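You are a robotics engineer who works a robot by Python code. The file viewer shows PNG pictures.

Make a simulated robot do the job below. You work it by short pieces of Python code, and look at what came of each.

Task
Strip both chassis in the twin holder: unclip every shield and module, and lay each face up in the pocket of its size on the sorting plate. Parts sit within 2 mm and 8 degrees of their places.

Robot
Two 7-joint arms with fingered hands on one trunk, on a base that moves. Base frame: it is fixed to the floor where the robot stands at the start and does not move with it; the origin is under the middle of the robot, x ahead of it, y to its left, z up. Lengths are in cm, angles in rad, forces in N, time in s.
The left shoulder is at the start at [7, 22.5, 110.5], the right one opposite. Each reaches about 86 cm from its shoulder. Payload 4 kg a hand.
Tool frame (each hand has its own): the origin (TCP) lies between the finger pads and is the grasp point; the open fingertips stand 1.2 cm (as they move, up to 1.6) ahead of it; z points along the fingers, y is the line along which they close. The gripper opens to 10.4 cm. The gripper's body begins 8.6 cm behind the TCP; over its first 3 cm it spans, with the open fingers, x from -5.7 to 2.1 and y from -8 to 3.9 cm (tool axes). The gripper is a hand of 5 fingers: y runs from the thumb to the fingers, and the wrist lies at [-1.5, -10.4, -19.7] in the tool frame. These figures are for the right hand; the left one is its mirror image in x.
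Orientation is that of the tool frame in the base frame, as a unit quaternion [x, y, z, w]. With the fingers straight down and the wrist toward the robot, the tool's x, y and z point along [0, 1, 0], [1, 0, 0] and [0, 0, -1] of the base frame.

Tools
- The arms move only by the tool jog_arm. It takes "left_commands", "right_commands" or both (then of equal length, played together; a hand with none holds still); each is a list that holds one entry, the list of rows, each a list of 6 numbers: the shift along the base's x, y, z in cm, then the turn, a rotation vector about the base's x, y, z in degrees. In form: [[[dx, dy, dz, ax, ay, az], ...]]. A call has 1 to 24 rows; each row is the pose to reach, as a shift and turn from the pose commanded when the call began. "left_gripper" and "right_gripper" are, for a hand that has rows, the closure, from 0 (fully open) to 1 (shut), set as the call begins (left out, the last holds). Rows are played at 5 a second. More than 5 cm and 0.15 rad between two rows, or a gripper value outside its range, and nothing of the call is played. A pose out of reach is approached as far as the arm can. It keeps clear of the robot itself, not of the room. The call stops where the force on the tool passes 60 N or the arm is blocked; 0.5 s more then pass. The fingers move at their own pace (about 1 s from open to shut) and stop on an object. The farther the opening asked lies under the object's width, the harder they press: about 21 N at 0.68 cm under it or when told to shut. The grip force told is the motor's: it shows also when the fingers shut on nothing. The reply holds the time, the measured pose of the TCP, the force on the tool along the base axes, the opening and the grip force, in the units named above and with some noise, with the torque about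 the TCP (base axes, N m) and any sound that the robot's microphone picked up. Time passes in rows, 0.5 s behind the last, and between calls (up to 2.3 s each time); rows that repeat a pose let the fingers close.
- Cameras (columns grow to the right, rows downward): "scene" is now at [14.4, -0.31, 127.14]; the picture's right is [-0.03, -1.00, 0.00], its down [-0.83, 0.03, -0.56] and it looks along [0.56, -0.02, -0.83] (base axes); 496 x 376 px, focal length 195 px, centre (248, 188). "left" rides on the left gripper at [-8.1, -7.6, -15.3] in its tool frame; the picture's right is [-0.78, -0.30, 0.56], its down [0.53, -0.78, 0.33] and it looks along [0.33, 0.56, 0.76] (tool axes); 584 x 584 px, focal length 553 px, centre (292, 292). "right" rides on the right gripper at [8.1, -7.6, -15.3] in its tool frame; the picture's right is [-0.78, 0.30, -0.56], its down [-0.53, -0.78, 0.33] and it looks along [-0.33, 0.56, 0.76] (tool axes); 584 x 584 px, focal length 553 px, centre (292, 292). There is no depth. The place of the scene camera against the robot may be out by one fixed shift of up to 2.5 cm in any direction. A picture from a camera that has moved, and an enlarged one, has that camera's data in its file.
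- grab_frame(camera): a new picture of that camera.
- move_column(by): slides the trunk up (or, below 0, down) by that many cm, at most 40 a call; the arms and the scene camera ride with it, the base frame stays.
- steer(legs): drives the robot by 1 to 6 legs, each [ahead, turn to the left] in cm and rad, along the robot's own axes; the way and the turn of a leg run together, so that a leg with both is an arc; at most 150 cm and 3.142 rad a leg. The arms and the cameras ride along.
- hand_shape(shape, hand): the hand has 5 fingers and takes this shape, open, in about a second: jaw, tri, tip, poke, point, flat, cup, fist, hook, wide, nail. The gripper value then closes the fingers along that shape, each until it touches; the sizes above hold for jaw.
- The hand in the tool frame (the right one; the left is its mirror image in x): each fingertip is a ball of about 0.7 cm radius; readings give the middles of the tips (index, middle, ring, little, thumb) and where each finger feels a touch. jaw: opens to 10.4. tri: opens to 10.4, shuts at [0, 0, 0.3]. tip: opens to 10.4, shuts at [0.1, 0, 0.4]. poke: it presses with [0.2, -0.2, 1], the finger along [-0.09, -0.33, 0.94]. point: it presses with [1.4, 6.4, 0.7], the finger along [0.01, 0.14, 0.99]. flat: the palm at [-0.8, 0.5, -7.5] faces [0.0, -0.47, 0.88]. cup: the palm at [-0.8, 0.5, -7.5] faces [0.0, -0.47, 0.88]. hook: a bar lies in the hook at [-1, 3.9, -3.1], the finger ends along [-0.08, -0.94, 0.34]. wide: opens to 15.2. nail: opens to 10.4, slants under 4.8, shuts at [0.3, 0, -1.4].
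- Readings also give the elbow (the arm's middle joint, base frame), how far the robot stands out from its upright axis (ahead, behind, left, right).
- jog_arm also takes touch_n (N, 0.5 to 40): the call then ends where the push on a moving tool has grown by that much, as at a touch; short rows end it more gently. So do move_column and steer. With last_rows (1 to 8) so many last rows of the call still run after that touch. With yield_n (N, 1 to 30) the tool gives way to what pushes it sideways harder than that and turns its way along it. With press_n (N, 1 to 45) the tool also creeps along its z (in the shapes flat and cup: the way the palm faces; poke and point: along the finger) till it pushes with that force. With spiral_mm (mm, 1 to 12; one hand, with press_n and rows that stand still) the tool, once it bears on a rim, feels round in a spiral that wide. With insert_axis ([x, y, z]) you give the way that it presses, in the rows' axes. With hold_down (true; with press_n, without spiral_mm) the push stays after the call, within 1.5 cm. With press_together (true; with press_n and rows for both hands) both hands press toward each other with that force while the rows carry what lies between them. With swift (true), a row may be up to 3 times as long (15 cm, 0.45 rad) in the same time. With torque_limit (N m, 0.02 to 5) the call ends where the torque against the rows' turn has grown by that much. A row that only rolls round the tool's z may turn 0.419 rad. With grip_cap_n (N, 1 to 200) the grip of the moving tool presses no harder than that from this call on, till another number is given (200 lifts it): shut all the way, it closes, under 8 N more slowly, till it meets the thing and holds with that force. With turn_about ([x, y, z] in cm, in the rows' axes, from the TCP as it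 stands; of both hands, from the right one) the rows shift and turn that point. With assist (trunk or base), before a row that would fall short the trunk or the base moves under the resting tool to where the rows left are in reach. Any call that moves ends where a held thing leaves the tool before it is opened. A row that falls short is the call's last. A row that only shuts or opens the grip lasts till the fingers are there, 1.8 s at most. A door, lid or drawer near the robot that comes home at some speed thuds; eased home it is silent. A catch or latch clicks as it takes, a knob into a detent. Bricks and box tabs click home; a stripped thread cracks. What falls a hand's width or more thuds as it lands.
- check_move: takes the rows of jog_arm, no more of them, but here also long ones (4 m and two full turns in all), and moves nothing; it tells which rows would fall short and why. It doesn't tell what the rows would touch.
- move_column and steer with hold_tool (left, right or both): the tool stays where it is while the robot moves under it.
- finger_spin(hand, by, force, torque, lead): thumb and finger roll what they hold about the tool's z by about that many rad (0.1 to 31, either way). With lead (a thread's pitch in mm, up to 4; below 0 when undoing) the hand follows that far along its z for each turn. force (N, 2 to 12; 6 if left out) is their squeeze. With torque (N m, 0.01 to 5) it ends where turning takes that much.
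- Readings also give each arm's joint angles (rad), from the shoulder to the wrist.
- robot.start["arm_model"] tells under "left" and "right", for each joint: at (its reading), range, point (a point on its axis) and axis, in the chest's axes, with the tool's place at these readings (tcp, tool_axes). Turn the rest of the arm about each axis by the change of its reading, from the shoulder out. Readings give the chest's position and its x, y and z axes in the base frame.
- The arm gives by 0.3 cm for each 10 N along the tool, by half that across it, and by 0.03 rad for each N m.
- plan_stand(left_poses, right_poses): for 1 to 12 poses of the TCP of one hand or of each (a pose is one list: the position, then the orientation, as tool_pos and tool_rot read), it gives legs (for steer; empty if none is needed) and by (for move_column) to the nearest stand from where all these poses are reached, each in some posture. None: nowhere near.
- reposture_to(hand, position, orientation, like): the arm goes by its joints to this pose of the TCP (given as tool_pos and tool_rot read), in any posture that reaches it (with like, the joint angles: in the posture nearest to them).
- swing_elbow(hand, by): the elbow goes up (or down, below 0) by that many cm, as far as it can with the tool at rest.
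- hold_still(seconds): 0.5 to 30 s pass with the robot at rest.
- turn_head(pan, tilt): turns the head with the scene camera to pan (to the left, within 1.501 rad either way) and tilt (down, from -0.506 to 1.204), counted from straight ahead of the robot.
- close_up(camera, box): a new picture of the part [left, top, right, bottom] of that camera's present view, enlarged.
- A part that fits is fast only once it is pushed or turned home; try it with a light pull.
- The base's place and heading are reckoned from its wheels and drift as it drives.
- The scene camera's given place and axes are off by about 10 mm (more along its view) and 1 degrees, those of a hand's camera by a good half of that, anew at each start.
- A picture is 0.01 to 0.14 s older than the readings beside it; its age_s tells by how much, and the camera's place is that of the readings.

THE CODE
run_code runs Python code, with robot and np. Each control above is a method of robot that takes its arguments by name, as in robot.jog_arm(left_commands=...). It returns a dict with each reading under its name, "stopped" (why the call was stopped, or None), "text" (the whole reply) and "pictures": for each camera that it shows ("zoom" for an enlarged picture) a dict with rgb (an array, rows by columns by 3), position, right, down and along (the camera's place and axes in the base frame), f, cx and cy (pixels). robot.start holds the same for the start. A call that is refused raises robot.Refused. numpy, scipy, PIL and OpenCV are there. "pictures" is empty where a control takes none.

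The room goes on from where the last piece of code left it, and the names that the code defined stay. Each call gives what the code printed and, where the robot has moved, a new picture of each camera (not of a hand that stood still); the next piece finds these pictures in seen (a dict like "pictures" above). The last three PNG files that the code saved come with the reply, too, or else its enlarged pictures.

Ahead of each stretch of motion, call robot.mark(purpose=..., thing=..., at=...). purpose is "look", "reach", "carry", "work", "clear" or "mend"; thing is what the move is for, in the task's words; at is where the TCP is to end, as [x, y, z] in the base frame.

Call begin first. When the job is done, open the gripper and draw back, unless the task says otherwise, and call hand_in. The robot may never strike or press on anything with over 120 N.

Request:
begin()

```text
The code runs in /workdir/runs/start0.
time_s: 0.0
left_tool_pos: [55.23, 23.94, 115.71]
left_tool_rot: [0.707, 0.707, 0.0, 0.0]
left_wrist_force: [0.4, 0.0, -0.1]
left_ft_torque: [0.01, 0.0, -0.01]
left_gripper_width: 10.36
left_gripper_force: 0.1
left_shape: jaw
left_fingertips: [[-0.56, 5.83, 0.33], [1.11, 5.91, 0.41], [2.78, 5.99, -0.02], [4.23, 5.69, -1.96], [0.06, -5.84, 0.22]]
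left_joint angles: [1.559, 0.674, -0.689, 1.698, 1.079, -2.011, 0.686]
left_elbow: [33.53, 42.06, 111.91]
right_tool_pos: [48.11, -16.65, 108.66]
right_tool_rot: [0.707, 0.707, -0.001, -0.001]
right_wrist_force: [-0.2, 0.3, -0.3]
right_ft_torque: [0.01, -0.01, -0.02]
right_gripper_width: 10.37
right_gripper_force: 0.0
right_shape: jaw
right_fingertips: [[0.6, 5.8, 0.28], [-1.11, 5.9, 0.35], [-2.82, 5.94, -0.04], [-4.33, 5.73, -1.88], [-0.03, -5.95, 0.24]]
right_joint angles: [1.571, 0.747, -0.929, 2.084, -1.909, 1.927, -2.018]
right_elbow: [32.43, -43.63, 111.63]
trunk travel left (down, up): [-60.0, 34.0]
robot x, y, heading: [0.2, -0.16, -0.0]
stands out: [62.7, 27.0, 50.2, 51.4]
chest position: [0.08, -0.09, 110.58]
chest axes: [[1.0, 0.0, -0.0002], [0.0, 1.0, 0.0], [0.0002, 0.0, 1.0]]
head pan, tilt: [-0.033, 0.974]
at 0 s; pictures: scene, right, left
```

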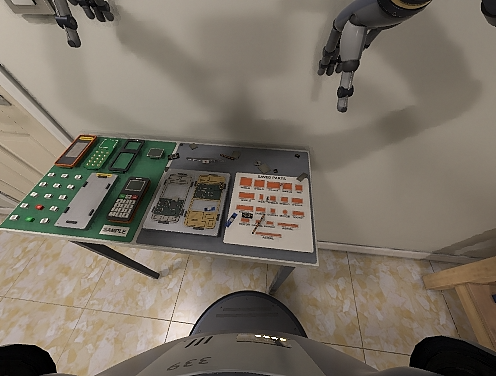

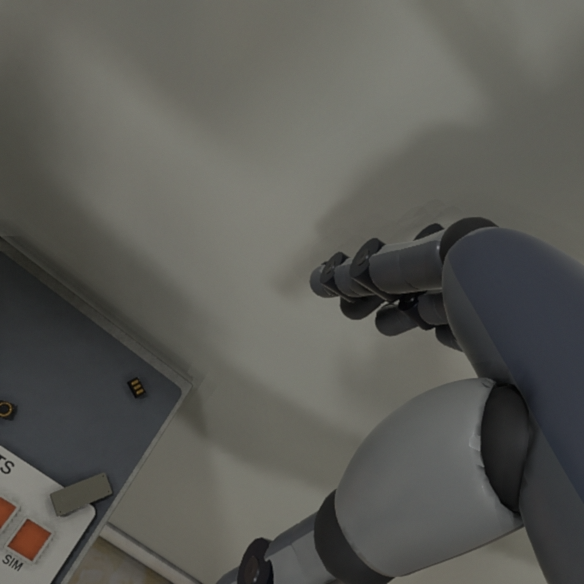

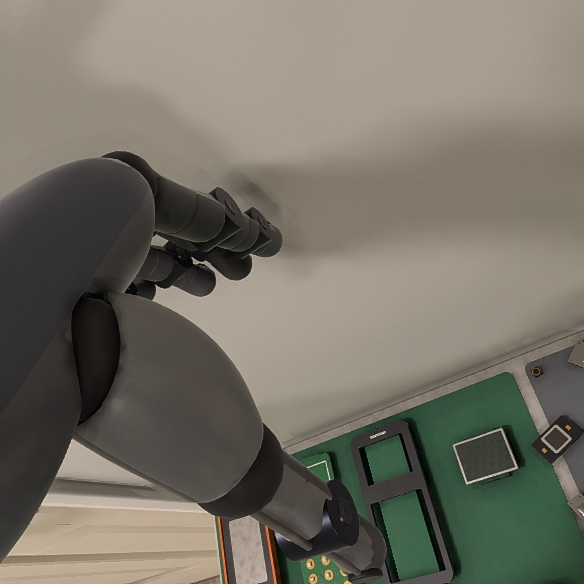

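```python
from PIL import Image
import json
print(robot.start.keys())
for k,v in robot.start['pictures'].items():
    print(k,{a:b for a,b in v.items() if a!='rgb'})
print(robot.start['arm_model'])
r=robot.close_up(camera='scene',box=[135,135,325,270])
Image.fromarray(r['pictures']['zoom']['rgb']).save('a.png')
r=robot.close_up(camera='scene',box=[145,160,230,245])
Image.fromarray(r['pictures']['zoom']['rgb']).save('b.png')
r=robot.close_up(camera='scene',box=[220,160,315,255])
Image.fromarray(r['pictures']['zoom']['rgb']).save('c.png')
print(r['text'])
print({a:b for a,b in r['pictures']['zoom'].items() if a!='rgb'}, r['pictures']['zoom']['rgb'].shape)
```

```text
dict_keys(['stopped', 'text', 'time_s', 'left_tool_pos', 'left_tool_rot', 'left_wrist_force', 'left_ft_torque', 'left_gripper_width', 'left_gripper_force', 'left_shape', 'left_fingertips', 'left_joint angles', 'left_elbow', 'right_tool_pos', 'right_tool_rot', 'right_wrist_force', 'right_ft_torque', 'right_gripper_width', 'right_gripper_force', 'right_shape', 'right_fingertips', 'right_joint angles', 'right_elbow', 'trunk travel left (down, up)', 'robot x, y, heading', 'stands out', 'chest position', 'chest axes', 'head pan, tilt', 'pictures', 'arm_model'])
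scene {'position': array([ 14.4 ,  -0.31, 127.14]), 'right': array([-0.0339, -0.9994,  0.    ]), 'down': array([-0.8266,  0.028 , -0.5621]), 'along': array([ 0.5617, -0.0191, -0.8271]), 'f': 195.0, 'cx': 248.0, 'cy': 188.0, 'age_s': 0.026}
right {'position': array([ 40.54,  -8.6 , 124.02]), 'right': array([ 0.2958, -0.777 ,  0.5558]), 'down': array([-0.777 , -0.5341, -0.3333]), 'along': array([ 0.5558, -0.3332, -0.7616]), 'f': 553.2, 'cx': 292.0, 'cy': 292.0, 'age_s': 0.053}
left {'position': array([ 47.45,  15.77, 130.96]), 'right': array([-0.2962, -0.7757, -0.5572]), 'down': array([-0.7766,  0.5353, -0.3323]), 'along': array([ 0.5559,  0.3343, -0.761 ]), 'f': 553.2, 'cx': 292.0, 'cy': 292.0, 'age_s': 0.03}
{'left': {'at': [1.5584, 0.67387, -0.68993, 1.6989, 1.07931, -2.0101, 0.68557], 'range': [[-1.15192, 2.96706], [-0.40143, 2.56563], [-2.56563, 2.56563], [0.03491, 2.51327], [-2.86234, 2.86234], [-2.00713, 2.00713], [-3.00197, 3.00197]], 'point': [[6.98, 15.5, 0.01], [6.98, 22.5, 0.01], [14.71, 28.68, -0.09], [33.58, 42.09, 1.23], [38.24, 37.52, 8.96], [44.64, 25.44, 25.0], [47.95, 25.44, 20.61]], 'axis': [[0.0, -1.0, 0.0], [0.0122, 0.0, 0.9999], [-0.7814, -0.624, 0.0095], [0.4735, -0.6027, -0.6424], [-0.3034, 0.573, -0.7613], [-0.5056, -0.774, -0.3811], [-0.6019, 0.0, 0.7985]], 'slides': [False, False, False, False, False, False, False], 'tcp': [55.08, 23.94, 5.28], 'tool_axes': [[0.0001, 1.0, 0.0], [1.0, -0.0001, 0.0002], [0.0002, 0.0, -1.0]]}, 'right': {'at': [1.57045, 0.7463, -0.92886, 2.0841, -1.90904, 1.92649, -2.01708], 'range': [[-1.15192, 2.96706], [-0.40143, 2.56563], [-2.56563, 2.56563], [0.03491, 2.51327], [-2.86234, 2.86234], [-2.00713, 2.00713], [-3.00197, 3.00197]], 'point': [[6.98, -15.5, 0.01], [6.98, -22.5, 0.01], [14.25, -29.22, 0.01], [32.29, -43.73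, 1.2], [35.23, -35.95, 6.96], [37.62, -18.12, 17.96], [40.93, -18.12, 13.57]], 'axis': [[0.0, -1.0, 0.0], [-0.0001, 0.0, -1.0], [0.7342, -0.679, -0.0001], [-0.4064, -0.4395, 0.801], [0.1133, 0.8457, 0.5215], [-0.7203, 0.4315, -0.5431], [0.602, -0.0001, -0.7985]], 'slides': [False, False, False, False, False, False, False], 'tcp': [48.07, -16.62, -1.77], 'tool_axes': [[0.0, 1.0, -0.0001], [1.0, 0.0, 0.0002], [0.0002, -0.0001, -1.0]]}}
3.96 times; it has an f, cx and cy of its own
{'position': array([ 14.4 ,  -0.31, 127.14]), 'right': array([-0.0339, -0.9994,  0.    ]), 'down': array([-0.8266,  0.028 , -0.5621]), 'along': array([ 0.5617, -0.0191, -0.8271]), 'f': 771.6, 'cx': 170.8, 'cy': 110.8, 'age_s': 0.026} (376, 496, 3)
at 0 s; pictures: a.png, b.png, c.png
```

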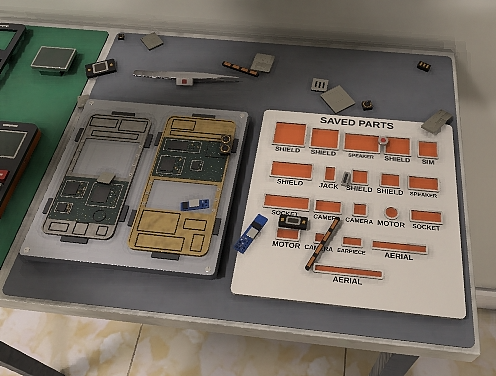

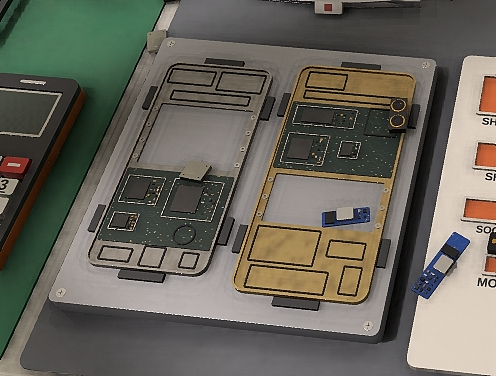

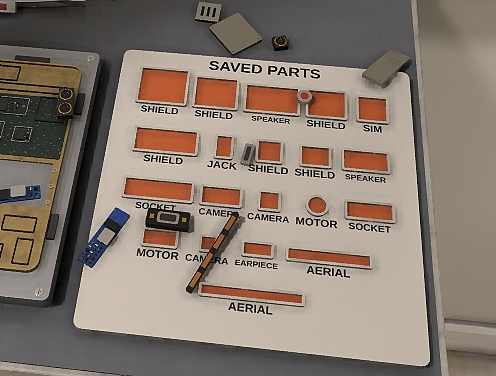

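```python
def zoom(cam,box,name,scale=2):
    r=robot.close_up(camera=cam,box=box)
    p=r['pictures']['zoom']
    im=Image.fromarray(p['rgb'])
    if scale!=1: im=im.resize((int(im.width*scale),int(im.height*scale)),Image.LANCZOS)
    im.save(name)
    return p
p1=zoom('scene',[150,135,233,198],'a.png')
p2=zoom('scene',[233,140,316,203],'b.png')
p3=zoom('scene',[215,190,298,253],'c.png')
```

```text
at 0 s; pictures: a.png, b.png, c.png
```

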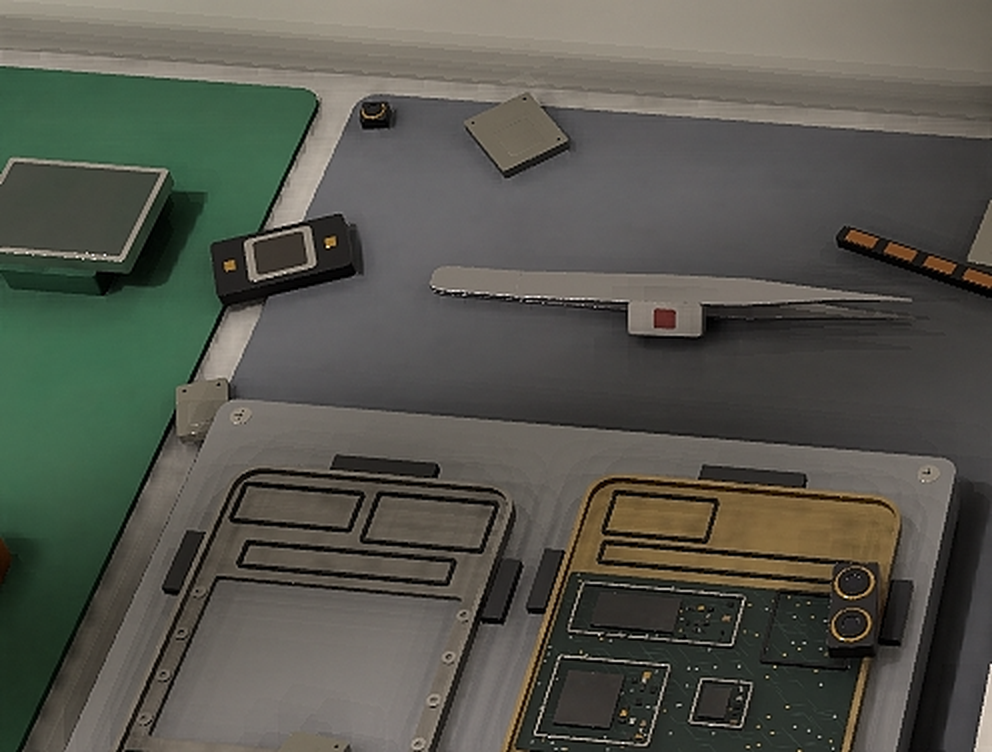

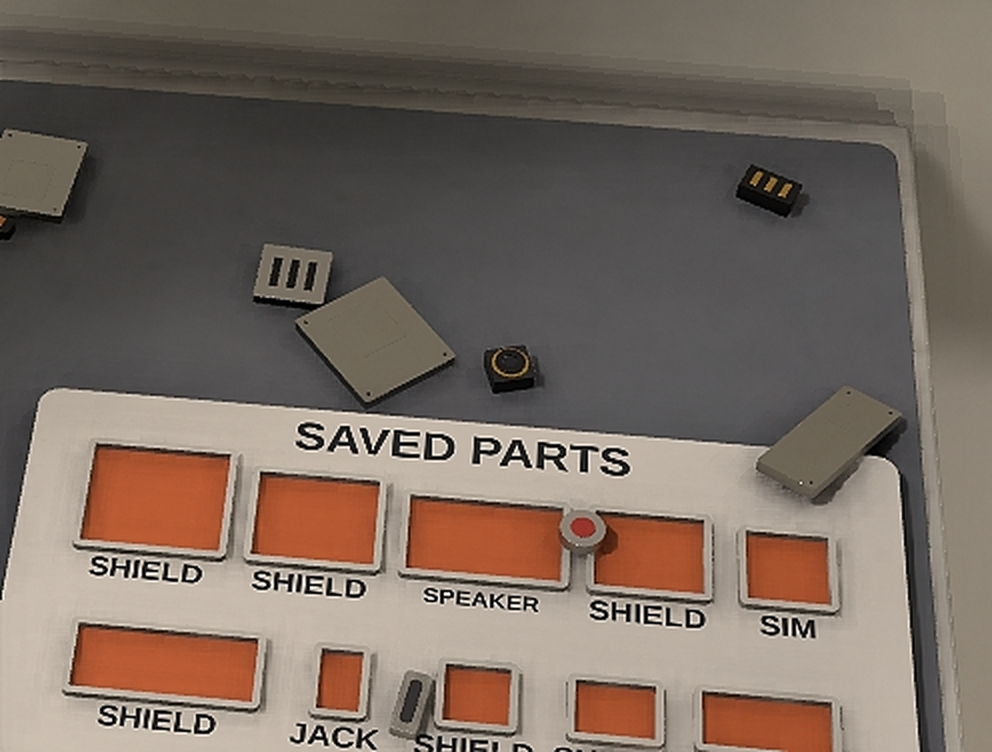

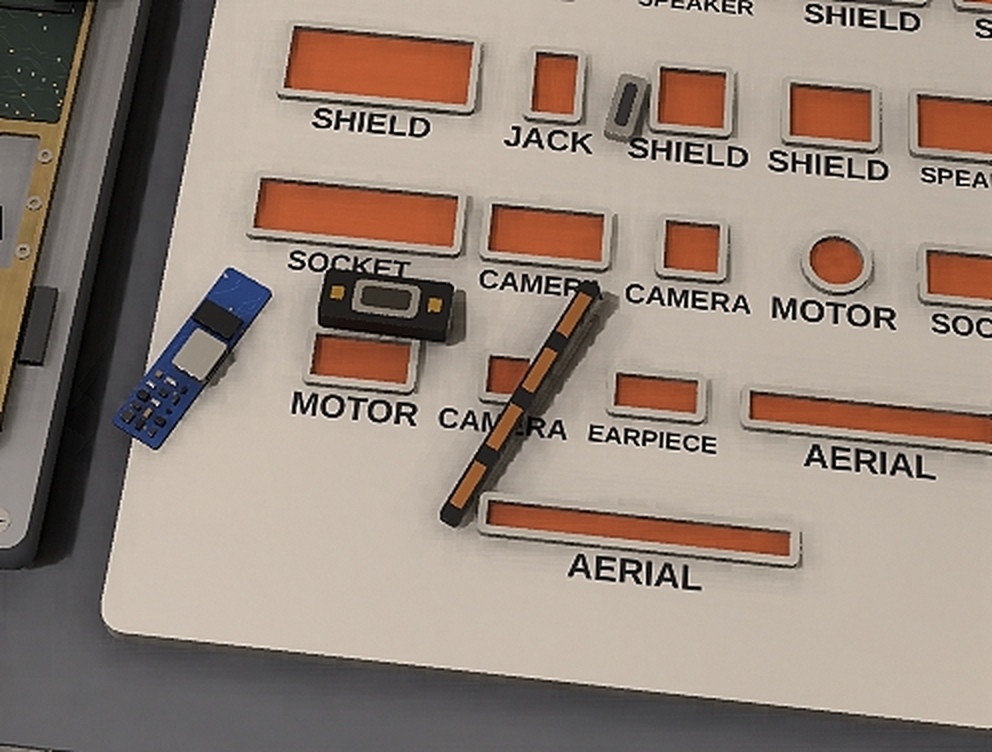

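```python
def ray(p,u,v):
    d=np.array(p['along'])+np.array(p['right'])*(u-p['cx'])/p['f']+np.array(p['down'])*(v-p['cy'])/p['f']
    return np.array(p['position'],float),d/np.linalg.norm(d)
def onz(p,u,v,z):
    o,d=ray(p,u,v); return o+d*(z-o[2])/d[2]
def proj(p,X):
    d=np.array(X,float)-p['position']
    return np.array([p['cx']+p['f']*(d@p['right'])/(d@p['along']),p['cy']+p['f']*(d@p['down'])/(d@p['along'])]).T
def tri(rs):
    A=np.zeros((3,3));b=np.zeros(3)
    for o,d in rs:
        M=np.eye(3)-np.outer(d,d);A+=M;b+=M@o
    X=np.linalg.solve(A,b)
    return X,[np.linalg.norm(np.cross(X-o,d)) for o,d in rs]
S0=robot.start['pictures']
print(tri([ray(p2,769/2,184/2),ray(S0['right'],136,386)]))
print(tri([ray(p2,510/2,361/2),ray(S0['right'],5,410)]))
print(tri([ray(p1,375/2,109/2),ray(S0['left'],537,371)]))
print(tri([ray(p1,280/2,252/2),ray(S0['left'],557,438)]))
q1=zoom('right',[0,340,240,580],'a.png',1.5)
q2=zoom('left',[400,320,584,584],'b.png',1.5)
q3=zoom('scene',[0,120,330,300],'c.png',2)
```

```text
(array([ 54.30486463, -16.58180015,  84.7702183 ]), [np.float64(0.27029063808875636), np.float64(0.27029063808876647)])
(array([49.00182327, -9.7220922 , 84.51395935]), [np.float64(0.44657031843278483), np.float64(0.44657031843278683)])
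(array([61.31865229, 18.97357272, 83.95814745]), [np.float64(0.23624111035273201), np.float64(0.23624111035273423)])
(array([56.0902179 , 20.41169561, 84.10762506]), [np.float64(0.3077114590085685), np.float64(0.3077114590085647)])
at 0 s; pictures: a.png, b.png, c.png
```

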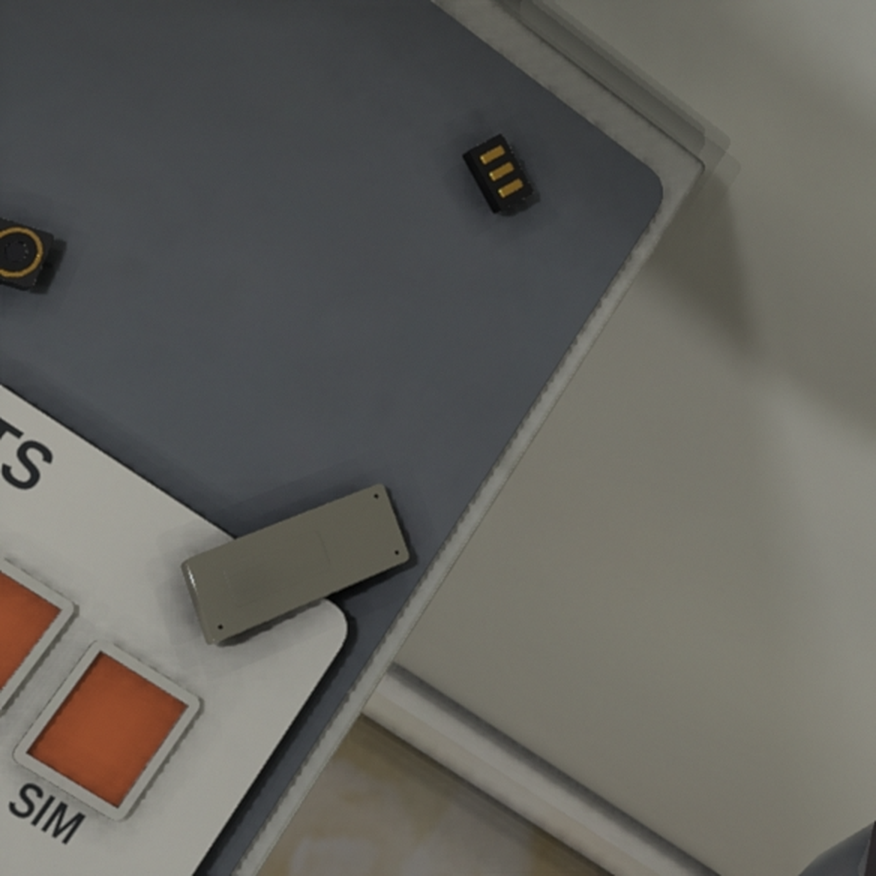

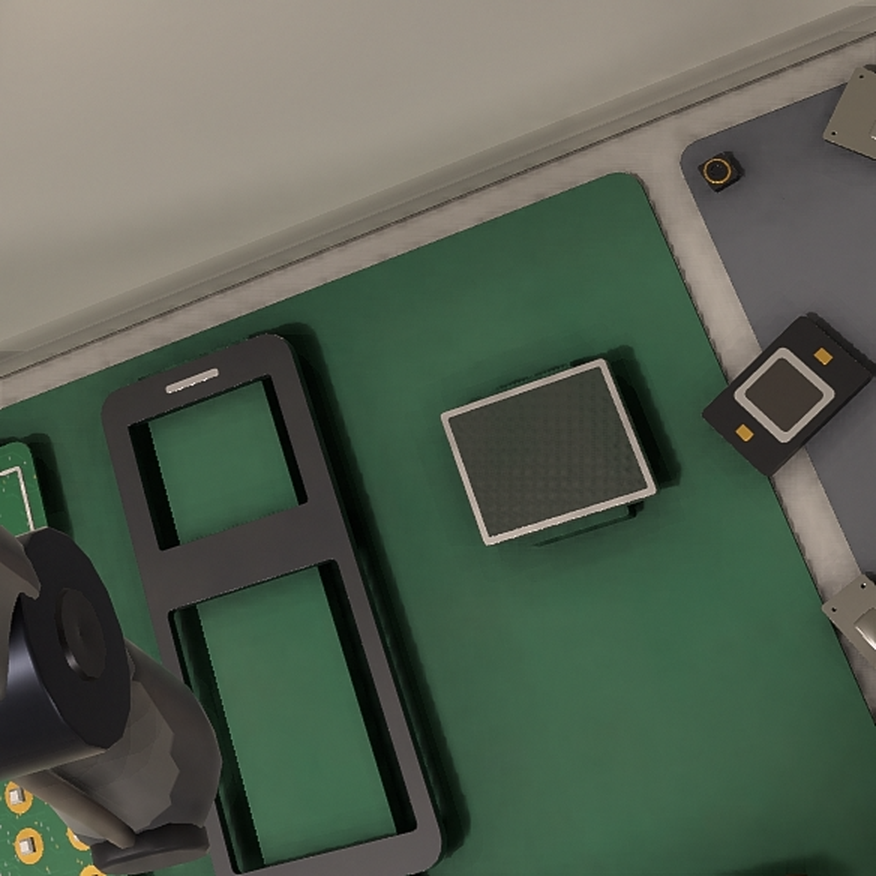

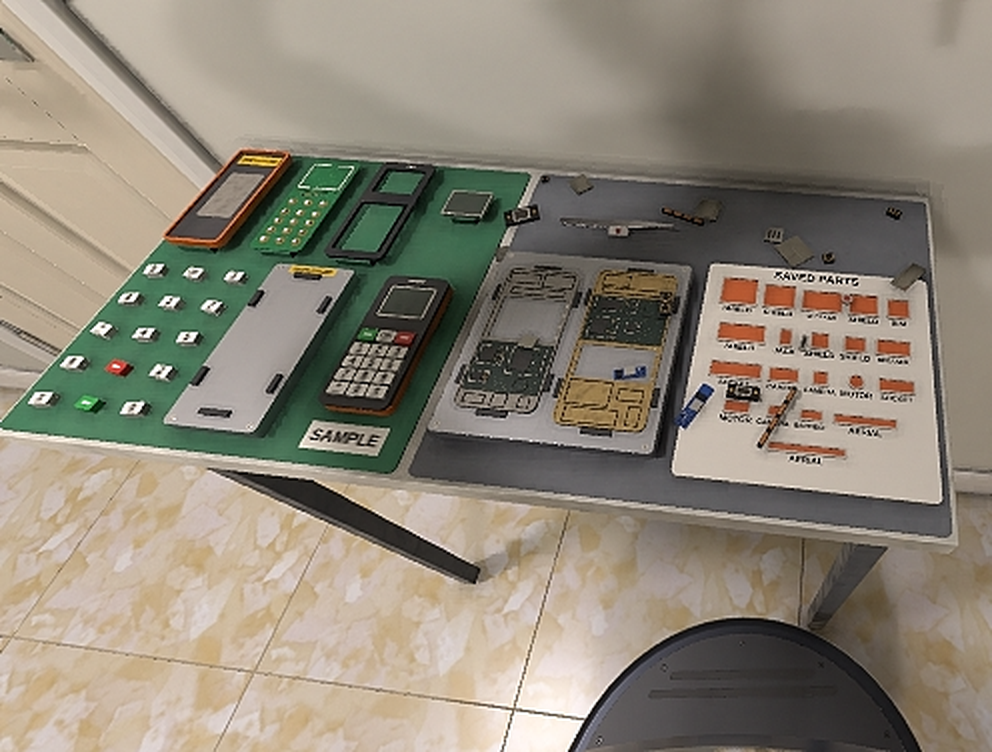

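```python
import cv2, pickle, time
def grabz(cam,box,n=1):
    ims=[]
    for i in range(n):
        p=robot.close_up(camera=cam,box=box)['pictures']['zoom']; ims.append(p['rgb'].astype(np.float32))
    p=dict(p); p['rgb']=np.mean(ims,0).round().astype(np.uint8); return p
def projN(p,X):
    d=np.asarray(X,float)-np.asarray(p['position'])
    a=d@np.asarray(p['along'])
    return np.stack([p['cx']+p['f']*(d@np.asarray(p['right']))/a,p['cy']+p['f']*(d@np.asarray(p['down']))/a],-1)
def ortho(ps,x0,x1,y0,y1,z,res):
    xs=np.arange(x1,x0,-res); ys=np.arange(y1,y0,-res)
    X,Y=np.meshgrid(xs,ys,indexing='ij'); P=np.stack([X,Y,np.full_like(X,z)],-1)
    acc=np.zeros(X.shape+(3,));W=np.zeros(X.shape)
    for p in ps:
        uv=projN(p,P).astype(np.float32)
        h,w=p['rgb'].shape[:2]
        im=cv2.remap(p['rgb'],uv[...,0]-.5,uv[...,1]-.5,cv2.INTER_CUBIC)
        wt=np.clip(np.minimum(np.minimum(uv[...,0],w-uv[...,0]),np.minimum(uv[...,1],h-uv[...,1]))-2,0,20)
        acc+=im*wt[...,None];W+=wt
    return (acc/np.maximum(W,1e-6)[...,None]).astype(np.uint8)
t0=time.time()
tiles0=[]
for u in (130,185,240):
    for v in (135,170,205):
        tiles0.append(grabz('scene',[u,v,u+83,v+63],1))
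print(time.time()-t0)
im=ortho(tiles0,22,66,-24,26,84,0.04)
im2=im.copy()
for x in range(25,66,5):
    r_=int((66-x)/0.04); cv2.line(im2,(0,r_),(20,r_),(255,255,0),1); cv2.putText(im2,str(x),(22,r_+5),0,0.5,(255,255,0),1)
for y in range(-20,26,5):
    c_=int((26-y)/0.04); cv2.line(im2,(c_,0),(c_,20),(255,255,0),1); cv2.putText(im2,str(y),(c_-10,35),0,0.5,(255,255,0),1)
Image.fromarray(im2).save('a.png'); print(im.shape)
```

```text
4.856039524078369
(1100, 1250, 3)
at 0 s; pictures: a.png
```

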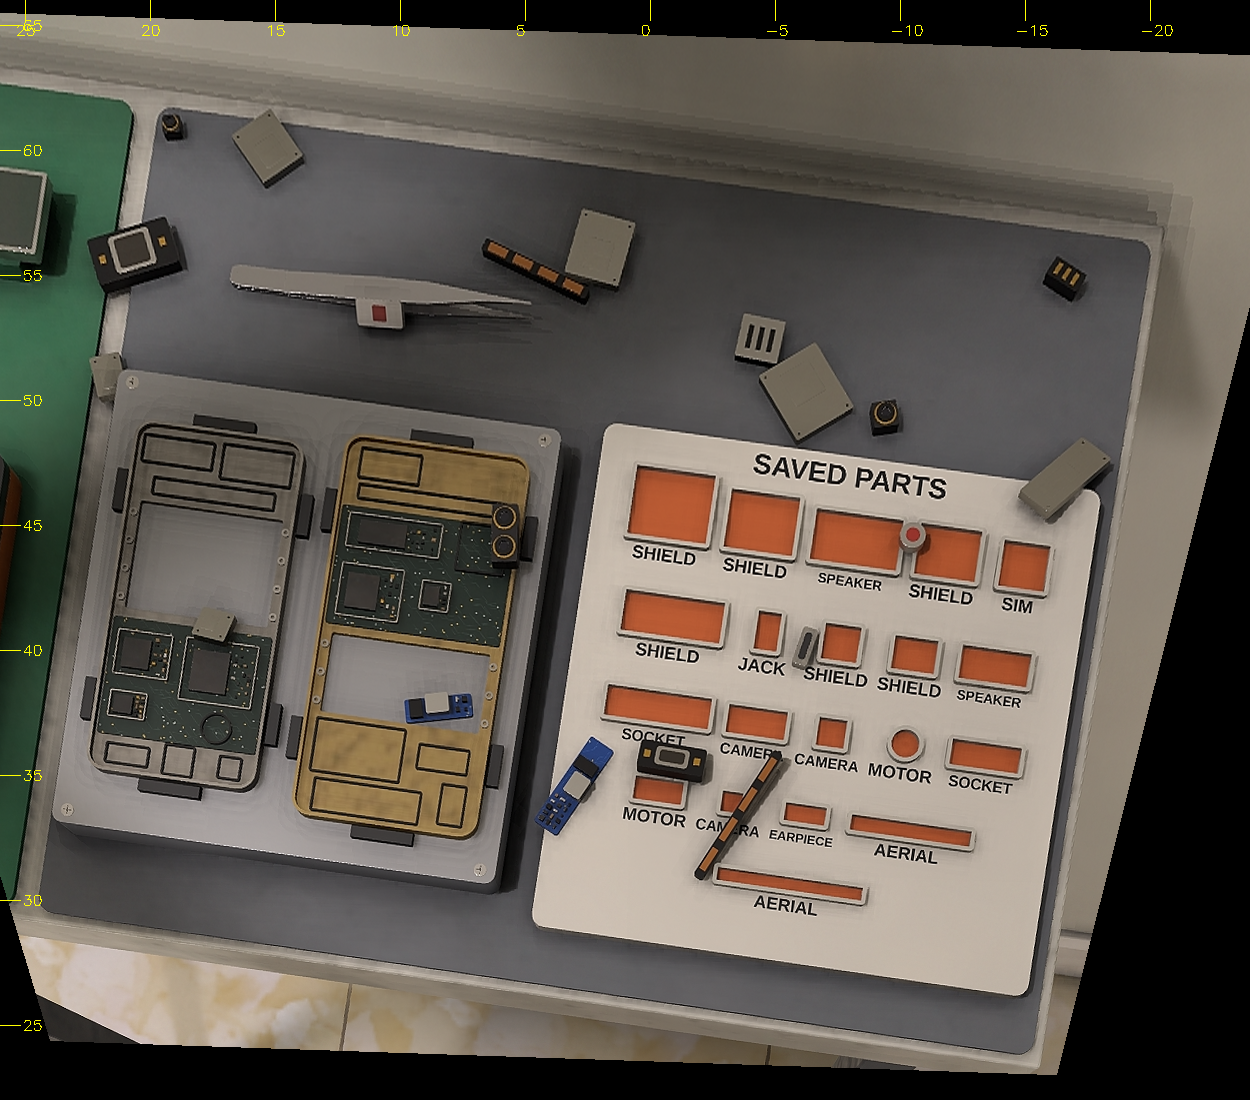

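```python
w1=zoom('scene',[305,215,445,290],'a.png')
w2=zoom('scene',[0,50,140,200],'b.png')
w3=zoom('scene',[300,0,440,120],'c.png')
```

```text
at 0 s; pictures: a.png, b.png, c.png
```

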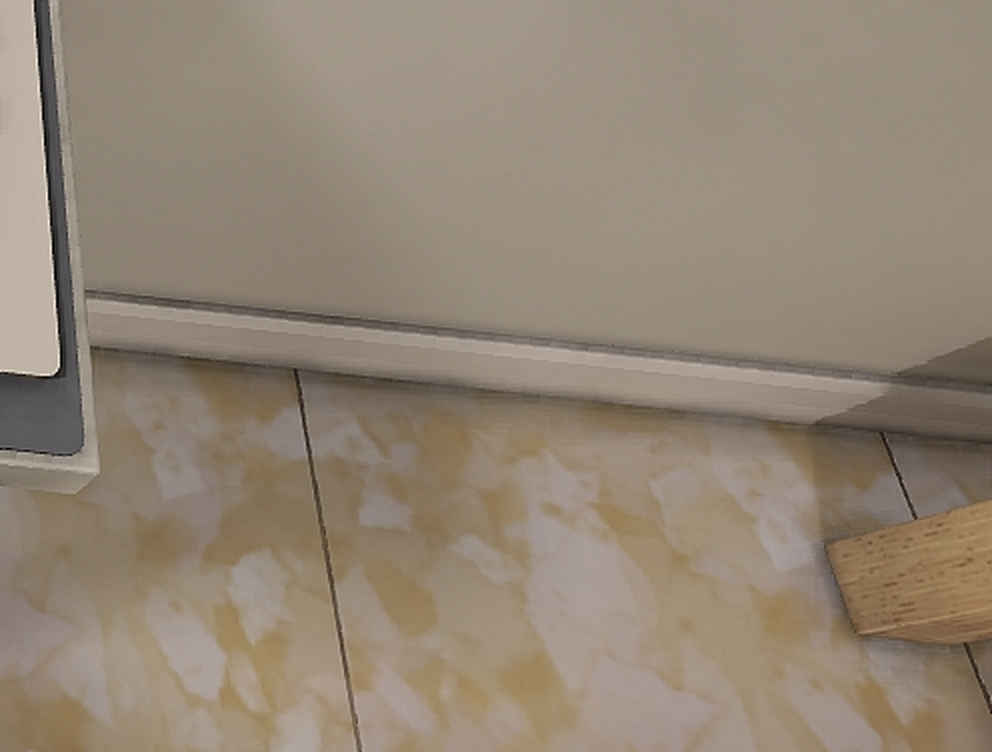

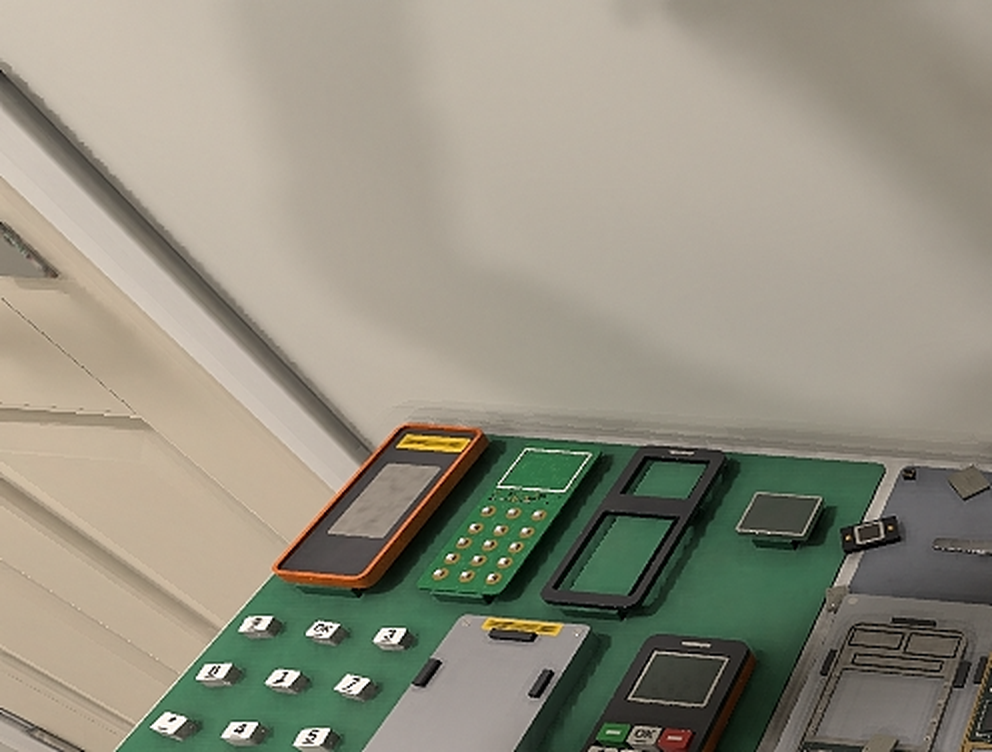

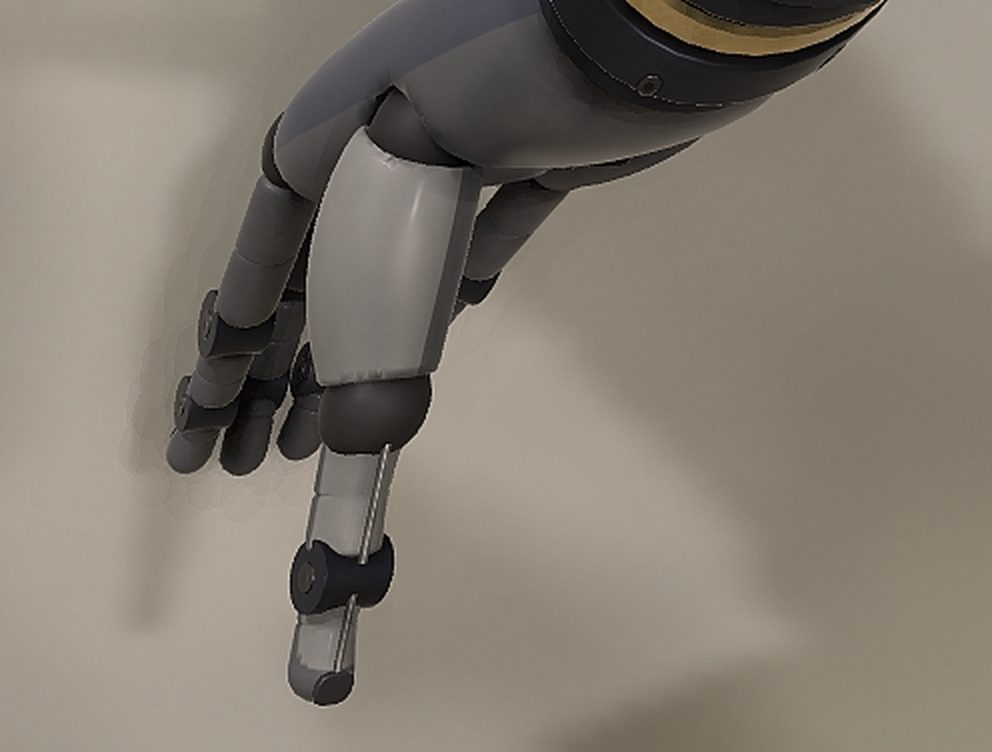

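```python
from scipy.spatial.transform import Rotation as Rot
from scipy.optimize import least_squares
np.set_printoptions(precision=3,suppress=True,linewidth=150)
a=onz(w1,100/2,348/2,0);b=onz(w1,880/2,431/2,0)
print(a,b,np.degrees(np.arctan2(*(a-b)[:2])))
for y in (-20,0,20): print(y,a[0]+(y-a[1])*(a[0]-b[0])/(a[1]-b[1]))
st=robot.start
Rr=Rot.from_quat(st['right_tool_rot']).as_matrix()
for i,(u,v) in zip((0,1,2,4),[(188,452),(240,454),(296,440),(322,680)]):
    X=np.array(st['right_tool_pos'])+Rr@np.array(st['right_fingertips'][i])
    o,d=ray(w3,u/2,v/2); print(X,(X-o)-d*((X-o)@d))
AM=st['arm_model']
def fk(hand,q,full=False):
    m=AM[hand];T=np.eye(4);pts=[]
    for i in range(7):
        ax=np.array(m['axis'][i]);ax=ax/np.linalg.norm(ax);p=np.array(m['point'][i])
        pts.append(T[:3,:3]@p+T[:3,3])
        R=Rot.from_rotvec(ax*(q[i]-m['at'][i])).as_matrix()
        A=np.eye(4);A[:3,:3]=R;A[:3,3]=p-R@p;T=T@A
    P=T[:3,:3]@np.array(m['tcp'])+T[:3,3];R=T[:3,:3]@np.array(m['tool_axes']).T
    return (P,R,np.array(pts)) if full else (P,R)
R0=np.array([[0,1,0],[1,0,0],[0,0,-1.]])
def Ryaw(deg): return Rot.from_euler('z',deg,degrees=True).as_matrix()@R0
def ik(hand,P,R,q0,w=0.02):
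    rg=np.array(AM[hand]['range'])
    def f(q):
        p,r=fk(hand,q)
        return np.r_[p-P,20*Rot.from_matrix(r@R.T).as_rotvec(),w*(q-q0)]
    s=least_squares(f,np.clip(q0,rg[:,0]+.021,rg[:,1]-.021),bounds=(rg[:,0]+.02,rg[:,1]-.02),max_nfev=60)
    return s.x,np.linalg.norm(s.fun[:6])
qr=np.array(st['right_joint angles']);ql=np.array(st['left_joint angles'])
for H in (110,120,130):
  for P in ([38,-6,84],[52,-6,84],[55,-16,84],[58,18,84],[40,15,84]):
    out=[]
    for yaw in (-100,-70,-40,-8,25,55,85,110):
        q,e=ik('right',np.array(P)-[0,0,H],Ryaw(yaw),qr)
        out.append('%4d:%s'%(yaw,'ok ' if e<.05 else '%.1f'%e))
    print(H,P,' '.join(out))
```

```text
[ 51.544 -47.894   0.   ] [  41.883 -115.426    0.   ] 8.140775546345738
-20 55.53368557359335
0 58.39463021247086
20 61.25557485134837
[ 53.909 -16.05  108.364] [-0.075 -0.169 -0.018]
[ 54.009 -17.76  108.293] [-0.06  -0.179  0.038]
[ 54.05  -19.47  108.683] [-0.082 -0.24   0.07 ]
[ 42.159 -16.68  108.437] [-0.028 -0.195  0.126]
110 [38, -6, 84] -100:ok   -70:ok   -40:ok    -8:ok    25:ok    55:ok    85:1.2  110:5.8
110 [52, -6, 84] -100:ok   -70:ok   -40:ok    -8:ok    25:ok    55:ok    85:5.5  110:6.2
110 [55, -16, 84] -100:ok   -70:ok   -40:ok    -8:ok    25:ok    55:2.0   85:8.3  110:13.1
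110 [58, 18, 84] -100:8.0  -70:5.5  -40:2.2   -8:ok    25:ok    55:ok    85:6.3  110:3.3
110 [40, 15, 84] -100:2.3  -70:1.4  -40:ok    -8:ok    25:ok    55:ok    85:ok   110:ok 
120 [38, -6, 84] -100:ok   -70:ok   -40:ok    -8:ok    25:ok    55:ok    85:ok   110:4.3
120 [52, -6, 84] -100:ok   -70:ok   -40:ok    -8:ok    25:ok    55:ok    85:2.4  110:5.4
120 [55, -16, 84] -100:ok   -70:ok   -40:ok    -8:ok    25:ok    55:1.1   85:6.8  110:7.7
120 [58, 18, 84] -100:8.7  -70:6.2  -40:2.9   -8:ok    25:ok    55:ok    85:5.9  110:4.6
120 [40, 15, 84] -100:2.6  -70:1.4  -40:ok    -8:ok    25:ok    55:ok    85:ok   110:ok 
130 [38, -6, 84] -100:ok   -70:ok   -40:ok    -8:ok    25:1.8   55:ok    85:ok   110:3.5
130 [52, -6, 84] -100:ok   -70:ok   -40:ok    -8:ok    25:ok    55:ok    85:1.1  110:4.5
130 [55, -16, 84] -100:ok   -70:ok   -40:ok    -8:ok    25:ok    55:ok    85:2.5  110:5.9
130 [58, 18, 84] -100:10.1  -70:7.7  -40:4.4   -8:0.8   25:ok    55:0.4   85:6.2  110:6.1
130 [40, 15, 84] -100:3.4  -70:1.8  -40:ok    -8:ok    25:ok    55:ok    85:ok   110:1.1
at 0 s; pictures: none, as the robot has not moved
```

```python
LAST={'r':robot.start}
CMD={h:(np.array(st[h+'_tool_pos']),Ryaw(0)) for h in ('left','right')}
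def row(h,P,R):
    P0,R0_=CMD[h]
    return [float(x) for x in np.r_[np.array(P)-P0,np.degrees(Rot.from_matrix(R@R0_.T).as_rotvec())]]
def chk(h,poses):
    r=robot.check_move(**{h+'_commands':[[row(h,P,R) for P,R in poses]]})
    return r['text']
print(chk('right',[([49,-9.4,92],Ryaw(0)),([49,-9.4,83],Ryaw(0)),([30.5,-5.5,83],Ryaw(-8)),([33,-10.5,83],Ryaw(-8)),([46,-1,83],Ryaw(-8)),([46,-15,83],Ryaw(-8))]))
print(chk('right',[([49,-9.4,92],Ryaw(0)),([47,-16.5,83],Ryaw(45)),([33.5,-3.5,83],Ryaw(55)),([34.5,3,83],Ryaw(58)),([40,-6,83],Ryaw(75)),([40,-5,83],Ryaw(82))]))
print(chk('right',[([49,-9.4,92],Ryaw(0)),([47,-16.5,83],Ryaw(-45)),([33.5,-3.5,83],Ryaw(-98)),([53,11,83],Ryaw(-90))]))
robot.mark(purpose='reach',thing='camera module',at=[49.2,-9.3,83])
r=robot.hand_shape(shape='nail',hand='right'); LAST['r']=r
print(r['text'])
```

```text
right hand would fall short: row 3, 4 (row 3: joint 4, 6 at its end (1 is at the shoulder); short by 2.1 cm and 0.017 rad; another posture of the arm reaches the last pose; with assist the robot looks for a place from which the rows are in reach)
right fingertips at the last pose, as now bent (base frame): [[51.8, -15.2, 82.8], [51.7, -16.9, 82.7], [51.4, -18.6, 83.1], [51.0, -20.0, 85.0], [40.1, -14.1, 82.9]]
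right hand would fall short: row 6 (row 6: joint 3, 7 at its end (1 is at the shoulder); short by 0.5 cm and 0.07 rad; another posture of the arm reaches the last pose; with assist the robot looks for a place from which the rows are in reach)
right fingertips at the last pose, as now bent (base frame): [[40.2, 0.9, 82.8], [41.9, 0.7, 82.7], [43.6, 0.5, 83.1], [45.0, 0.1, 85.0], [39.2, -10.8, 82.9]]
right hand would fall short: row 4 (row 4: the arm would meet the robot's body; short by 3.3 cm and 0.017 rad; no clear posture reaches the last pose from here; it does with the base 10.0 cm ahead and 0.0 to the left; it does with the tool turned by [0.262, 0.0, 0.0] rad about the base axes; with assist the robot looks for a place from which the rows are in reach)
right fingertips at the last pose, as now bent (base frame): [[53.6, 5.2, 82.8], [51.9, 5.1, 82.7], [50.2, 5.1, 83.1], [48.7, 5.3, 85.0], [53.0, 16.9, 82.9]]
time_s: 0.9
left_tool_pos: [55.22, 23.94, 115.71]
left_tool_rot: [0.707, 0.707, 0.0, 0.0]
left_wrist_force: [0.4, -0.4, -0.3]
left_ft_torque: [0.04, 0.0, -0.02]
left_gripper_width: 10.36
left_gripper_force: 0.1
left_shape: jaw
left_fingertips: [[-0.56, 5.83, 0.33], [1.11, 5.91, 0.41], [2.78, 5.99, -0.02], [4.23, 5.69, -1.96], [0.06, -5.84, 0.22]]
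left_joint angles: [1.559, 0.674, -0.689, 1.698, 1.079, -2.011, 0.686]
left_elbow: [33.53, 42.06, 111.91]
right_tool_pos: [48.1, -16.65, 108.67]
right_tool_rot: [0.707, 0.707, -0.001, -0.001]
right_wrist_force: [0.3, 0.7, 0.3]
right_ft_torque: [0.0, 0.01, -0.04]
right_gripper_width: 10.32
right_gripper_force: 0.0
right_shape: nail
right_fingertips: [[0.12, 5.76, 0.27], [-0.87, -0.39, -4.26], [-2.43, -0.76, -4.95], [-3.67, -0.85, -5.56], [-0.03, -5.95, 0.24]]
right_joint angles: [1.571, 0.747, -0.929, 2.084, -1.909, 1.927, -2.016]
right_elbow: [32.43, -43.63, 111.63]
trunk travel left (down, up): [-60.0, 34.0]
robot x, y, heading: [0.2, -0.16, -0.0]
stands out: [62.7, 27.0, 50.2, 51.4]
chest position: [0.08, -0.1, 110.58]
chest axes: [[1.0, 0.0, -0.0001], [0.0, 1.0, 0.0], [0.0001, 0.0, 1.0]]
head pan, tilt: [-0.033, 0.974]
at 1 s; pictures: scene
```

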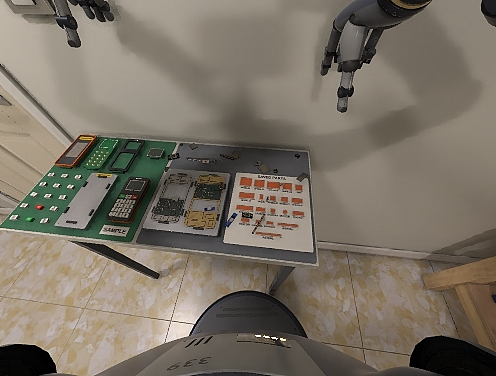

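```python
tilesA=[]
for u in (130,185,240):
    for v in (135,170,205):
        tilesA.append(grabz('scene',[u,v,u+82,v+62],4))
handA={'right':[grabz('right',[0,340,240,580],3),grabz('right',[0,0,584,584],3)],'left':[grabz('left',[400,320,584,584],3),grabz('left',[0,0,584,584],3)]}
pickle.dump((tilesA,handA,LAST['r']),open('A.pkl','wb'))
def best_ik(hand,P,R,seeds):
    rg=np.array(AM[hand]['range']);best=(-9,None)
    for q0 in seeds:
        def f(q):
            p,r=fk(hand,q)
            m=np.minimum(q-rg[:,0],rg[:,1]-q)
            return np.r_[p-P,20*Rot.from_matrix(r@R.T).as_rotvec(),0.3*np.maximum(0,0.7-m)**2,0.003*(q-q0)]
        s=least_squares(f,np.clip(q0,rg[:,0]+.01,rg[:,1]-.01),bounds=(rg[:,0],rg[:,1]),max_nfev=60)
        e=np.linalg.norm(s.fun[:6]);m=np.minimum(s.x-rg[:,0],rg[:,1]-s.x).min()
        sc=m if e<0.05 else -e
        if sc>best[0]:best=(sc,s.x)
    return best
tests=[([30.5,-5.5,83],-8),([33,-10.5,83],-8),([46,-1,83],-8),([34.5,3,83],58),([33.5,-3.5,83],55),([40,-6,83],75),([40,-5,83],82),([40,-5,83],-98),([56,20.5,83],17),([47,-16.5,83],45),([55,-16.5,83],-30),([45,6,84],-90),([45,6,84],90),([51,21.7,83],0),([41,17.5,85],-20)]
for H in (110.6,118,124,130):
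    print(H,' '.join('%5.2f'%best_ik('right',np.array(P)-[0,0,H],Ryaw(y),[qr])[0] for P,y in tests))
Image.fromarray(handA['right'][1]['rgb']).save('a.png')
```

```text
110.6 -0.66 -1.95  0.46  0.19  0.05  0.09 -0.76  0.38  0.20  0.37  0.56  0.11 -2.97  0.09  0.06
118  0.09  0.04  0.46  0.29  0.16  0.23  0.03  0.38  0.17  0.47  0.50  0.11  0.00  0.07  0.07
124  0.21  0.08  0.35  0.17  0.15  0.27  0.11  0.37  0.13  0.49  0.41  0.10  0.00  0.04  0.08
130  0.11  0.00  0.26  0.08  0.07  0.31  0.15  0.37  0.05  0.40  0.34  0.08  0.00 -0.07  0.06
at 1 s; pictures: a.png
```

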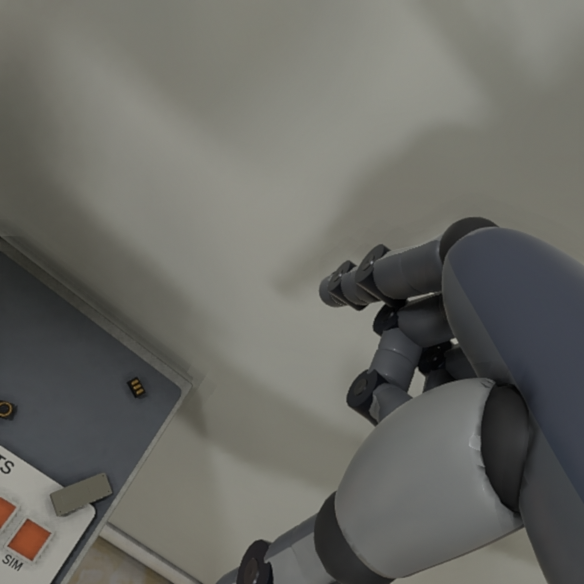

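```python
qr2=qr.copy();qr2[4]+=np.pi;qr2[5]*=-1;qr2[6]+=np.pi
print(fk('right',qr2)[0],fk('right',qr)[0])
for H in (122,):
  for P,y in tests+[([49,-9.4,83],0)]:
    a=best_ik('right',np.array(P)-[0,0,H],Ryaw(y),[qr]);b=best_ik('right',np.array(P)-[0,0,H],Ryaw(y),[qr2])
    print(P,y,'%.2f'%a[0],a[1].round(2),'%.2f'%b[0],b[1].round(2))
```

```text
[ 48.071 -16.658  -1.762] [ 48.071 -16.663  -1.756]
[30.5, -5.5, 83] -8 0.18 [ 1.46  0.12 -2.33  2.34 -2.58  1.69 -0.52] 0.18 [ 1.23  0.3  -2.14  2.34  0.4  -1.83  2.34]
[33, -10.5, 83] -8 0.12 [ 1.46  0.38 -2.35  2.38 -2.74  1.62 -0.7 ] 0.13 [ 1.1   0.6  -2.    2.38  0.23 -1.74  2.06]
[46, -1, 83] -8 0.39 [ 1.48  0.21 -2.12  1.9  -2.48  1.37 -0.99] 0.55 [ 1.35  0.28 -1.97  1.9   0.58 -1.46  2.02]
[34.5, 3, 83] 58 0.21 [ 0.9   0.54 -1.6   2.15 -2.65  1.06 -2.43] 0.37 [ 0.73  0.53 -1.42  2.15  0.49 -1.13  0.55]
[33.5, -3.5, 83] 55 0.19 [ 0.72  0.75 -1.43  2.27 -2.67  1.05 -2.55] 0.24 [ 0.67  0.75 -1.38  2.27  0.47 -1.07  0.55]
[40, -6, 83] 75 0.26 [ 1.62  0.62 -2.31  2.01 -2.24  0.3  -2.67] 0.50 [ 0.77  0.77 -1.27  2.01  1.07 -0.91 -0.19]
[40, -5, 83] 82 0.09 [ 1.74  0.47 -2.48  1.96 -2.19  0.12 -2.66] 0.55 [ 0.79  0.73 -1.27  1.96  1.17 -0.94 -0.35]
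[40, -5, 83] -98 0.37 [ 1.53 -0.01 -2.14  1.6  -1.51  1.64  0.18] -3.88 [ 1.15  0.15 -1.67  1.52  1.2  -2.01  3.  ]
[56, 20.5, 83] 17 0.14 [ 1.22 -0.26 -1.75  0.98 -2.44  1.03 -1.89] 0.15 [ 1.12 -0.25 -1.57  0.98  0.55 -1.09  1.15]
[47, -16.5, 83] 45 0.50 [ 1.41  0.95 -2.02  1.96 -2.33  0.5  -2.5 ] 0.55 [ 0.72  0.96 -1.16  1.96  0.91 -0.82  0.2 ]
[55, -16.5, 83] -30 0.44 [ 1.47  0.54 -2.06  1.76 -2.42  1.31 -1.07] 0.55 [ 1.2   0.61 -1.69  1.76  0.56 -1.46  1.86]
[45, 6, 84] -90 0.10 [ 1.43 -0.3  -2.04  1.12 -1.59  1.77 -0.13] 0.00 [ 1.35 -0.26 -1.91  1.11  1.41 -1.86  3.  ]
[45, 6, 84] 90 0.00 [ 1.83 -0.   -2.57  1.62 -2.65 -0.18 -1.92] 0.76 [ 0.92  0.35 -1.28  1.62  1.25 -1.04 -0.49]
[51, 21.7, 83] 0 0.05 [ 1.2  -0.35 -1.79  1.03 -2.5   1.31 -1.51] 0.07 [ 1.05 -0.34 -1.57  1.03  0.41 -1.38  1.49]
[41, 17.5, 85] -20 0.08 [ 1.25 -0.33 -1.85  1.41 -2.38  1.73 -0.97] 0.08 [ 1.22 -0.32 -1.83  1.41  0.73 -1.75  2.15]
[49, -9.4, 83] 0 0.24 [ 1.49  0.52 -2.13  1.97 -2.62  1.16 -1.26] 0.54 [ 1.05  0.64 -1.61  1.97  0.4  -1.34  1.51]
at 1 s; pictures: none, as the robot has not moved
```

```python
robot.mark(purpose='reach',thing='camera module',at=[49.2,-9.3,83])
r=robot.move_column(by=12,hold_tool='both'); LAST['r']=r
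print(r['text'])
tilesB=[]
p=robot.grab_frame(camera='scene')['pictures']['scene']
print({a:b for a,b in p.items() if a!='rgb'})
print(projN(p,[[62,23,84],[57,-21,84],[24,-16,84],[30,25,84]]))
```

```text
time_s: 3.4
left_tool_pos: [55.23, 23.94, 115.67]
left_tool_rot: [0.707, 0.707, 0.0, 0.0]
left_wrist_force: [-0.5, 0.4, -0.4]
left_ft_torque: [-0.01, -0.03, 0.01]
left_gripper_width: 10.36
left_gripper_force: 0.0
left_shape: jaw
left_fingertips: [[-0.56, 5.83, 0.33], [1.11, 5.91, 0.41], [2.78, 5.99, -0.02], [4.23, 5.69, -1.96], [0.06, -5.84, 0.22]]
left_joint angles: [1.246, 0.798, -0.703, 1.923, 1.0, -1.819, 0.764]
left_elbow: [30.27, 45.12, 116.32]
right_tool_pos: [48.19, -16.51, 108.61]
right_tool_rot: [0.707, 0.707, -0.001, -0.001]
right_wrist_force: [0.5, -0.2, 0.5]
right_ft_torque: [-0.01, -0.02, 0.02]
right_gripper_width: 10.36
right_gripper_force: 0.0
right_shape: nail
right_fingertips: [[0.14, 5.71, 0.21], [-0.93, -0.39, -4.64], [-2.48, -0.67, -5.52], [-3.64, -0.82, -6.18], [-0.05, -5.93, 0.15]]
right_joint angles: [1.307, 0.846, -1.054, 2.241, -2.149, 1.731, -1.951]
right_elbow: [29.46, -46.01, 117.48]
trunk travel left (down, up): [-72.0, 22.0]
robot x, y, heading: [0.2, -0.16, -0.0]
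stands out: [62.7, 27.0, 53.3, 53.5]
chest position: [0.0, -0.06, 122.49]
chest axes: [[1.0, 0.0, -0.0002], [0.0, 1.0, 0.0], [0.0002, 0.0, 1.0]]
head pan, tilt: [-0.033, 0.974]
{'position': array([ 14.4 ,  -0.3 , 139.18]), 'right': array([-0.034, -0.999,  0.   ]), 'down': array([-0.827,  0.028, -0.562]), 'along': array([ 0.562, -0.019, -0.827]), 'f': 195.0, 'cx': 248.0, 'cy': 188.0, 'age_s': 0.032}
[[180.503 167.189]
 [301.632 174.689]
 [306.368 274.01 ]
 [154.646 256.098]]
at 3 s; pictures: scene
```

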